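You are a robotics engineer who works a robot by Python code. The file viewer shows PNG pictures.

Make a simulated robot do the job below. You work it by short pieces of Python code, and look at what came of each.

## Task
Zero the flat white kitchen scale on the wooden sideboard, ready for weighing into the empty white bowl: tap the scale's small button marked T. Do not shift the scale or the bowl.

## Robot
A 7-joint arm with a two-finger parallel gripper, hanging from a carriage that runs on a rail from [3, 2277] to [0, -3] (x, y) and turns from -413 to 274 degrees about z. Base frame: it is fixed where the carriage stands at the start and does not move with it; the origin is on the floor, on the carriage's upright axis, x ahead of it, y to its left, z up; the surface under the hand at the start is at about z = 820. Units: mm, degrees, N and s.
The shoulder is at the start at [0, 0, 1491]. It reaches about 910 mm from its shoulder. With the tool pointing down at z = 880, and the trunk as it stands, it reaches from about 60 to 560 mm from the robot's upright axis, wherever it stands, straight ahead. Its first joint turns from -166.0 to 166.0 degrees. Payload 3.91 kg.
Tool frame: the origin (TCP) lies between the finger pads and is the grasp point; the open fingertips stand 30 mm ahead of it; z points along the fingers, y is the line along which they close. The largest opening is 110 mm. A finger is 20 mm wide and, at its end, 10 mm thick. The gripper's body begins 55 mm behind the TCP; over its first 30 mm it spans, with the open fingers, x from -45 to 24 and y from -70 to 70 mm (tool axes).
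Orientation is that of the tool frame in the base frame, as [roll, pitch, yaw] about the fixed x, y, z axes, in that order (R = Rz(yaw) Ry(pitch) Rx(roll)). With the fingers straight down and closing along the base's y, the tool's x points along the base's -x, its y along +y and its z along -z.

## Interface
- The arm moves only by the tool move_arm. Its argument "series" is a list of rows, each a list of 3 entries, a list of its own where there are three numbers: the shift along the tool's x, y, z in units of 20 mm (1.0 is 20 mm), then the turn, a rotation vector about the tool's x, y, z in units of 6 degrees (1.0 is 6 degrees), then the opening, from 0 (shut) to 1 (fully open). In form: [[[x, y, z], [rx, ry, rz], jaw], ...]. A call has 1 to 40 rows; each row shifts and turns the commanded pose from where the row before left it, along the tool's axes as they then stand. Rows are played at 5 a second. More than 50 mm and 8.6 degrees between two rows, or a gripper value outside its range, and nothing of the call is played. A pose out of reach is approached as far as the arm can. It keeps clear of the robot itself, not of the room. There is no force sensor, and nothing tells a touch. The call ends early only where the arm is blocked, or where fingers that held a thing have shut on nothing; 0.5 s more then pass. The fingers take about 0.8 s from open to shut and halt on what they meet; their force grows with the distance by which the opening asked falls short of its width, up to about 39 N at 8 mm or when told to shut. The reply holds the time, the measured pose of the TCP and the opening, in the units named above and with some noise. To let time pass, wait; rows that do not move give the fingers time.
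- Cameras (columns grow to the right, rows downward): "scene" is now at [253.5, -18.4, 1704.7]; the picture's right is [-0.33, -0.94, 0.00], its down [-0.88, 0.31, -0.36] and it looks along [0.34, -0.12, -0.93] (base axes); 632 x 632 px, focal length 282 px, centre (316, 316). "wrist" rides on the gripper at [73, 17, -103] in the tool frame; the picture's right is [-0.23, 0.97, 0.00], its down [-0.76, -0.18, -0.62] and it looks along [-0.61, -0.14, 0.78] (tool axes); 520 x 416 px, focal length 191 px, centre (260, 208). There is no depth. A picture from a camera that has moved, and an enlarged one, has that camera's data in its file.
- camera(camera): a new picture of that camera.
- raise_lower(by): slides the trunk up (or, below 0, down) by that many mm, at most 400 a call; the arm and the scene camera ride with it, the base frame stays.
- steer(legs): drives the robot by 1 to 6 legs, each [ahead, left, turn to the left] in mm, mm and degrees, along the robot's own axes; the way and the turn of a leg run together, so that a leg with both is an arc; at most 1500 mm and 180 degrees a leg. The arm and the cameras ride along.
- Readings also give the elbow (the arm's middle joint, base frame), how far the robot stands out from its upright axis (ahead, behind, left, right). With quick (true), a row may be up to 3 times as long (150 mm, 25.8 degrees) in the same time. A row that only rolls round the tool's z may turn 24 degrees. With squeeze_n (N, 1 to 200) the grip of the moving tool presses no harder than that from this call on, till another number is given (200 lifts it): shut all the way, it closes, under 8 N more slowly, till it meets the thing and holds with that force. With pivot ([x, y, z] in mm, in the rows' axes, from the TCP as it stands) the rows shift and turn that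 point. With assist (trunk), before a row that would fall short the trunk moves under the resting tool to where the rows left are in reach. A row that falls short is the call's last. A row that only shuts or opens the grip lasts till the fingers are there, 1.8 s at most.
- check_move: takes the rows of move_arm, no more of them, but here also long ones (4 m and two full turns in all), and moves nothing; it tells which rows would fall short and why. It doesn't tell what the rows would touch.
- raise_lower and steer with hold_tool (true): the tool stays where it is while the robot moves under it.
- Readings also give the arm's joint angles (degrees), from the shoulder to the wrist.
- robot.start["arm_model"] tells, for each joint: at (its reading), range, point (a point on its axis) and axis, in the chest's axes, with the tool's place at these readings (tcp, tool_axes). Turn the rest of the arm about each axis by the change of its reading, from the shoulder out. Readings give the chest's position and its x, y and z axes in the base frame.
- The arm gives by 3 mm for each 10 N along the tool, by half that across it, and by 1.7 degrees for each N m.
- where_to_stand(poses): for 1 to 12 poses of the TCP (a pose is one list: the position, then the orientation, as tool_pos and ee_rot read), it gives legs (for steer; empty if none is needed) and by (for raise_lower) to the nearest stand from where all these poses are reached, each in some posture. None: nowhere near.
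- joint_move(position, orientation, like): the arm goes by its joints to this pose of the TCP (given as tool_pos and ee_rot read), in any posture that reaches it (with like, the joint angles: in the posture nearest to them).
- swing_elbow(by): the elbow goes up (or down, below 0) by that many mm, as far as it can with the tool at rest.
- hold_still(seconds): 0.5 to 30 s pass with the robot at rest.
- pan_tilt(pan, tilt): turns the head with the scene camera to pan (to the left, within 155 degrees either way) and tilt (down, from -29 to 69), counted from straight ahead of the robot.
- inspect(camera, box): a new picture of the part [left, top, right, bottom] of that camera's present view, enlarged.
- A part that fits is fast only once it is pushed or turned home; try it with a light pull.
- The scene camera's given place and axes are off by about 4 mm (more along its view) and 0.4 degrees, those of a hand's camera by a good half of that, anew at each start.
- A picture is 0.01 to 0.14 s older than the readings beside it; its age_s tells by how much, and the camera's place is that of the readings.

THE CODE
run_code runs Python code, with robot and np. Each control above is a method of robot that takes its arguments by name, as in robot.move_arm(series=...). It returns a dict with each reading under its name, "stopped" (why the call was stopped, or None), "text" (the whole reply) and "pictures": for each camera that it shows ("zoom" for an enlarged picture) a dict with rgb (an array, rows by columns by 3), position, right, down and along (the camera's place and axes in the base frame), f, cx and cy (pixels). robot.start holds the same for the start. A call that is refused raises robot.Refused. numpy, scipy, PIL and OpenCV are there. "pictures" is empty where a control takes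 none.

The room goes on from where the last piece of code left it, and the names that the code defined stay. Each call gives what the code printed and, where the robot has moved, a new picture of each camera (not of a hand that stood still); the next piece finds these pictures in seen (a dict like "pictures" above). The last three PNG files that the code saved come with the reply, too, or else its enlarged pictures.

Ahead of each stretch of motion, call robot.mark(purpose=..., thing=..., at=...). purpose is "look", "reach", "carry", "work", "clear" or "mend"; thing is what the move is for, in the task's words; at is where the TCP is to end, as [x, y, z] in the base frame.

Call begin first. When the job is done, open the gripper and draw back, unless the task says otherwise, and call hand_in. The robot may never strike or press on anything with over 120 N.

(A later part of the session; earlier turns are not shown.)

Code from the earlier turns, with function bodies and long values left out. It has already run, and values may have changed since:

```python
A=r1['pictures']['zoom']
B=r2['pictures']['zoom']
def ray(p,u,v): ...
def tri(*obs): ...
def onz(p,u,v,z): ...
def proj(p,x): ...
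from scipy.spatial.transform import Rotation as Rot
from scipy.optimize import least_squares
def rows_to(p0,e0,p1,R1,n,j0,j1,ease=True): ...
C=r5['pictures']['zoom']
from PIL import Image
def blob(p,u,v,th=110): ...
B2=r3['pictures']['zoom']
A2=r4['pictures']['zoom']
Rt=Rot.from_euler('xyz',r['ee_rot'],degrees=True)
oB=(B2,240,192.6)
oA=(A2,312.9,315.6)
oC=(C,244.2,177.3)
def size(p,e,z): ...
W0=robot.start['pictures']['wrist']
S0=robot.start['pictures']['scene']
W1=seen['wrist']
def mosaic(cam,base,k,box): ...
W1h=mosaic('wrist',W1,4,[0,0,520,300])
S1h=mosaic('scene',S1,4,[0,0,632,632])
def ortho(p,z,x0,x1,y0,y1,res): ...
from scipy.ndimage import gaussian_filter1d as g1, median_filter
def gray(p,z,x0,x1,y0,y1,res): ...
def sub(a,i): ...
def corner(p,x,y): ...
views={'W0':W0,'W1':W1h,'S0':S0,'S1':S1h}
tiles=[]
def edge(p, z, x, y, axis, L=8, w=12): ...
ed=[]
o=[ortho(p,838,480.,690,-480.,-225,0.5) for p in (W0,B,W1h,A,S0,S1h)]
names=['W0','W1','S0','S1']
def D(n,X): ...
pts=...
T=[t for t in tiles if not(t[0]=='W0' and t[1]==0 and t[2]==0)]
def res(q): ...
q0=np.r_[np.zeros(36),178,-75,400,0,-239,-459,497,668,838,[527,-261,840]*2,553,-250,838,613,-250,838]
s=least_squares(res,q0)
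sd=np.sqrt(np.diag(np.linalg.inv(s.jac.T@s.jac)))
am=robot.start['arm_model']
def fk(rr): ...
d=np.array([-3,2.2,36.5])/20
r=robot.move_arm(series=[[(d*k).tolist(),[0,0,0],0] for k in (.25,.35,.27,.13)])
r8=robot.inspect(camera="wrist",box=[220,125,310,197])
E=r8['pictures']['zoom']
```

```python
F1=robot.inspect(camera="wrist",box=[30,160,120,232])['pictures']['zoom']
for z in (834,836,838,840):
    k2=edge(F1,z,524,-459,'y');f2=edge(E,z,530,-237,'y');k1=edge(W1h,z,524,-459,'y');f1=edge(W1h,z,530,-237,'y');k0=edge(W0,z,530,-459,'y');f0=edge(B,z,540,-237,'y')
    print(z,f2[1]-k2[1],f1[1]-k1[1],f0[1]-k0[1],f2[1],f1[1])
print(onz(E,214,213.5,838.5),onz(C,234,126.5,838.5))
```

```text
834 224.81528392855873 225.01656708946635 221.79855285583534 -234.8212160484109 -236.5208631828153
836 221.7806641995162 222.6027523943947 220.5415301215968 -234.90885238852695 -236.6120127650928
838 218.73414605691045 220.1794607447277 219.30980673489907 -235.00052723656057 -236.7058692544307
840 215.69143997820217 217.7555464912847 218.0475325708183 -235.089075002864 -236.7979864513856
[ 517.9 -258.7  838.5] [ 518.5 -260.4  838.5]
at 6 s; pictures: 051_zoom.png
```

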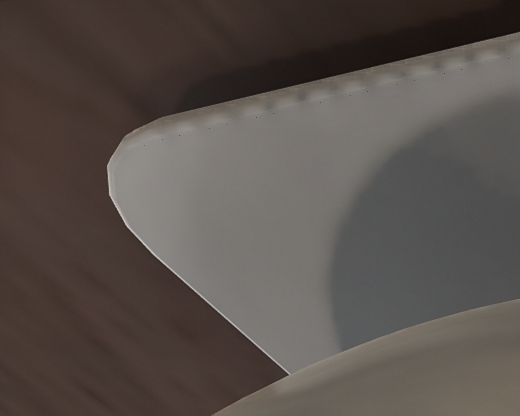

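```python
robot.mark(purpose="work",thing="the scale's small button marked T",at=[527,-260,868])
Z=[0,0,0]
rows=[[[0,0.8/20,5/20],Z,0],[[0,0,3.5/20],Z,0],[[0,0,2/20],Z,0]]
r=robot.move_arm(series=rows);rp=r
robot.mark(purpose="clear",thing="the scale's small button marked T",at=[527,-215,940])
rows=[[[0,0,-8/20],Z,0],[[0,8/20,-20/20],Z,0],[[0,20/20,-26/20],Z,0],[[0,17/20,-18/20],Z,0]]
r=robot.move_arm(series=rows)
print(rp['text'],fk(rp));print(r['text'])
r9=robot.inspect(camera="wrist",box=[150,110,300,230])
print(rp['pictures'].keys())
```

```text
clock: 6.3
tool_pos: [524.3, -260.3, 869.2]
ee_rot: [-180.0, 0.1, 179.9]
grip_width: 0.0
joint angles: [21.2, 36.7, 10.4, 54.2, -6.2, -90.4, -29.6]
elbow: [221.6, -94.6, 1107.7]
joints allow a turn about the tool's z of: [220.0, -150.0]
trunk travel left (down, up): [-293.0, 287.0]
robot x, y, heading: [0.0, -2.1, -0.0]
stands out: [578.0, 97.0, 94.0, 317.0]
chest position: [-0.3, -0.1, 1371.6]
chest axes: [[1.0, 0.0, 0.0], [0.0, 1.0, 0.0001], [0.0, -0.0001, 1.0]]
head pan, tilt: [-19.2, 68.6] [ 524.79 -260.87  868.99]
clock: 7.6
tool_pos: [526.1, -215.7, 938.7]
ee_rot: [-179.8, 0.2, 179.9]
grip_width: 0.0
joint angles: [16.2, 33.0, 9.7, 72.0, -5.5, -104.3, -25.7]
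elbow: [213.0, -69.4, 1092.7]
joints allow a turn about the tool's z of: [220.0, -160.0]
trunk travel left (down, up): [-293.0, 287.0]
robot x, y, heading: [0.0, -2.1, -0.0]
stands out: [576.0, 94.0, 94.0, 271.0]
chest position: [-0.3, -0.3, 1371.5]
chest axes: [[1.0, 0.0, 0.0], [0.0, 1.0, 0.0], [0.0, 0.0, 1.0]]
head pan, tilt: [-19.2, 68.6]
dict_keys([])
at 8 s; pictures: scene, wrist, 054_zoom.png
```

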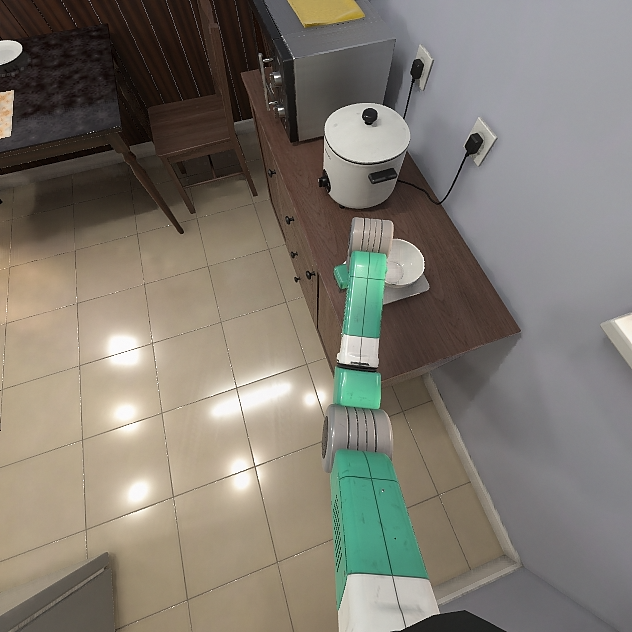

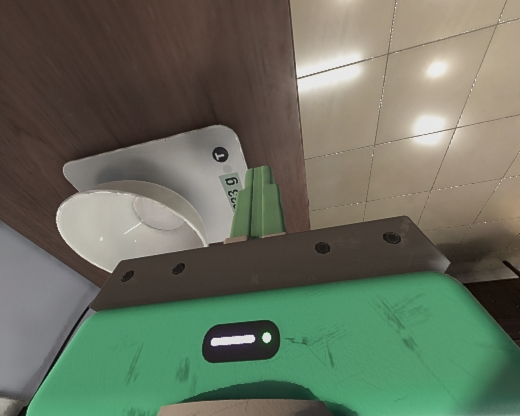

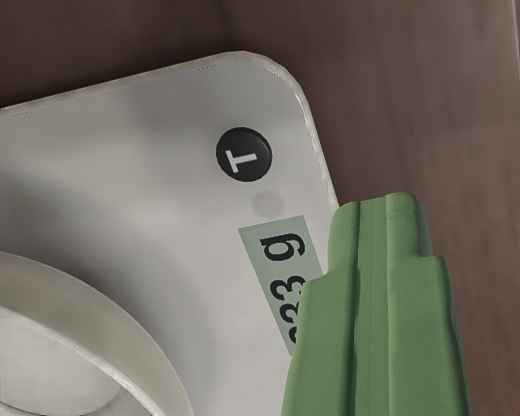

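```python
r=robot.hold_still(seconds=1.5);print(r['tool_pos'],fk(r))
r9=robot.inspect(camera="wrist",box=[180,130,280,210]);G=r9['pictures']['zoom'];print(G['position'])
e=blob(G,225,110,90);print(e)
for z in (836,839,842):print(onz(G,e[0][0][0]+.5,e[0][0][1]+.5,z))
```

```text
[526.2, -215.7, 938.6] [ 524.92 -216.05  939.31]
[ 451.7 -198.  1041.7]
[((207.54086303710938, 125.97147369384766), (78.42467498779297, 86.98828125), 127.94874572753906)]
[ 526.5 -262.1  836. ]
[ 525.4 -261.2  839. ]
[ 524.3 -260.2  842. ]
at 9 s; pictures: scene, wrist, 057_zoom.png
```

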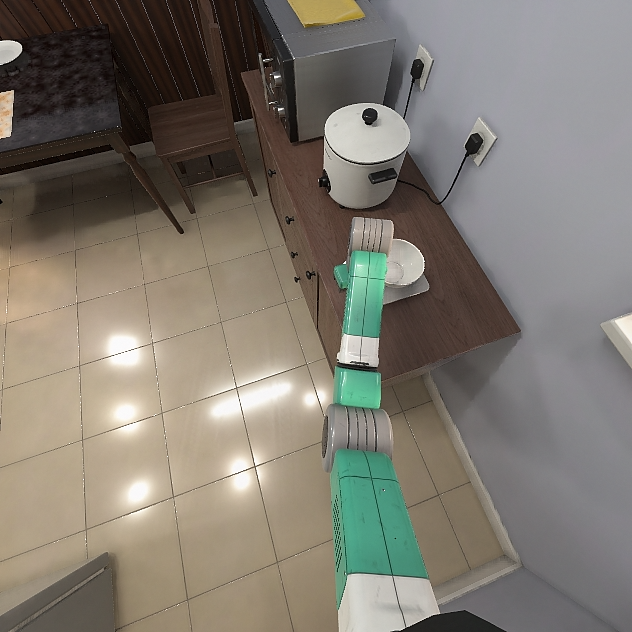

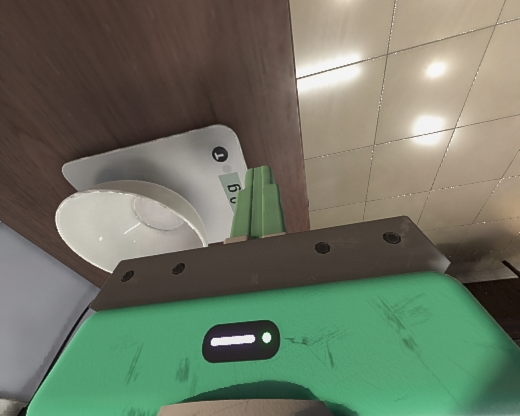

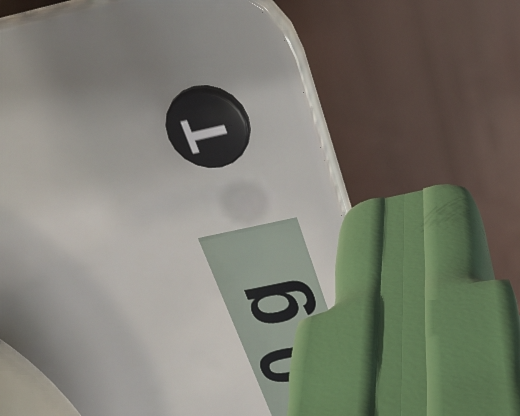

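```python
tgt=[480,-235,1020]
rows=rows_to(np.array(r['tool_pos']),r['ee_rot'],tgt,Rot.from_euler('xyz',r['ee_rot'],degrees=True),6,0,1)
c=robot.check_move(series=rows);print(c['text'])
if 'would fall short' not in c['text']:
    robot.mark(purpose="clear",thing="the kitchen scale",at=tgt)
    r=robot.move_arm(series=rows);print(r['text'])
    H=robot.inspect(camera="wrist",box=[120,100,320,260])['pictures']['zoom']
    print([edge(H,838,*a).round(1) for a in [(530,-237,'y'),(630,-237,'y'),(524,-459,'y'),(497,-290,'x'),(497,-420,'x')]])
    o=[ortho(p,904,480.,690,-480.,-225,0.5) for p in (W0,H)]
    Image.fromarray(np.hstack(o)).save('o.png');Image.fromarray(H['rgb'].astype(np.uint8)).save('h.png')
```

```text
every row is in reach
clock: 10.8
tool_pos: [480.8, -235.3, 1020.9]
ee_rot: [179.9, 0.3, 179.8]
grip_width: 110.1
joint angles: [-4.0, 38.5, 44.7, 88.6, -28.6, -114.8, -46.8]
elbow: [243.4, -9.7, 1109.9]
joints allow a turn about the tool's z of: [240.0, -120.0]
trunk travel left (down, up): [-293.0, 287.0]
robot x, y, heading: [0.0, -2.1, -0.0]
stands out: [535.0, 94.0, 94.0, 305.0]
chest position: [-0.4, -0.2, 1371.9]
chest axes: [[1.0, 0.0, -0.0001], [0.0, 1.0, 0.0], [0.0001, 0.0, 1.0]]
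head pan, tilt: [-19.2, 68.6]
[array([ 530. , -236.1,  838. ]), array([ 630. , -236.5,  838. ]), array([ 524. , -455.9,  838. ]), array([ 494., -290.,  838.]), array([ 493.3, -420. ,  838. ])]
at 11 s; pictures: scene, wrist, o.png, h.png
```

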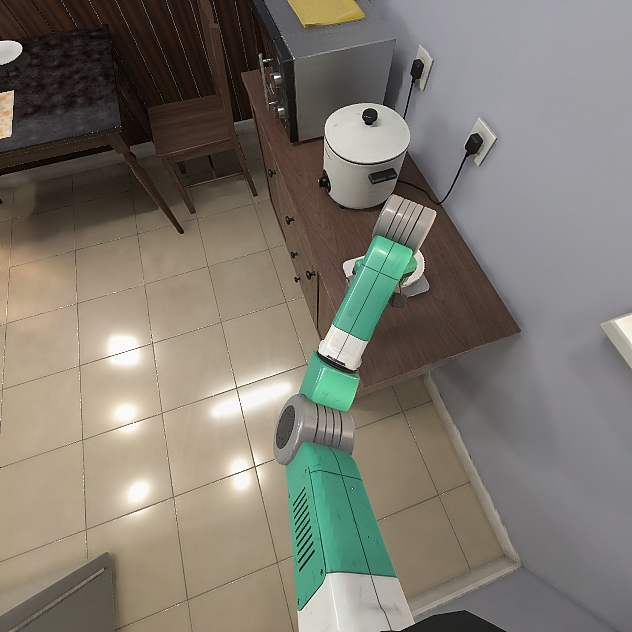

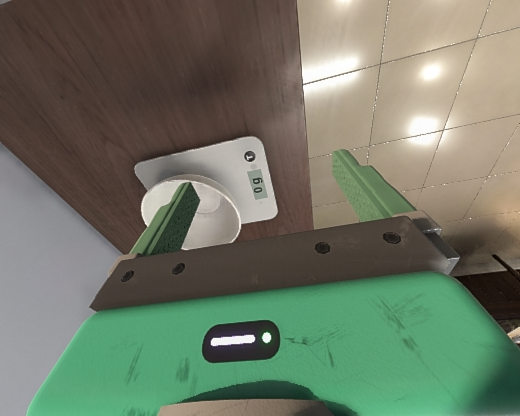

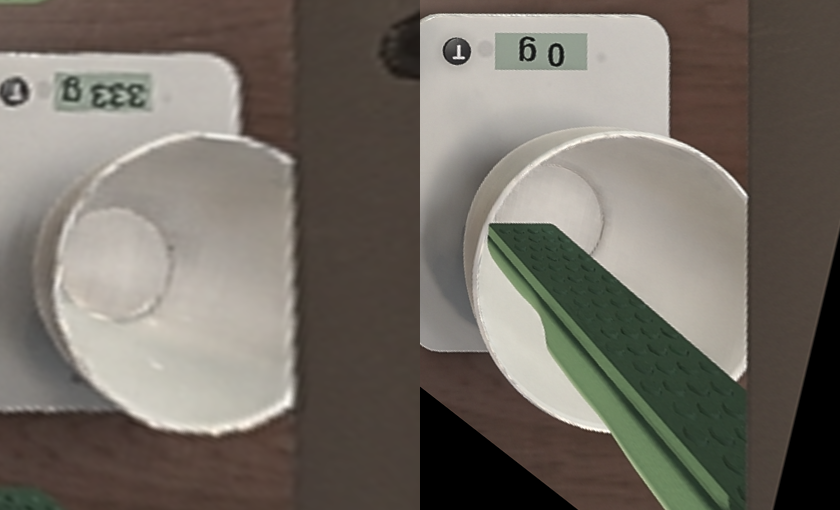

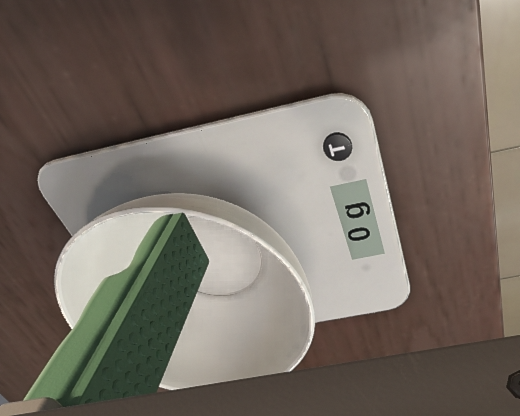

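Request:
hand_in()

```text
Handed in.
```

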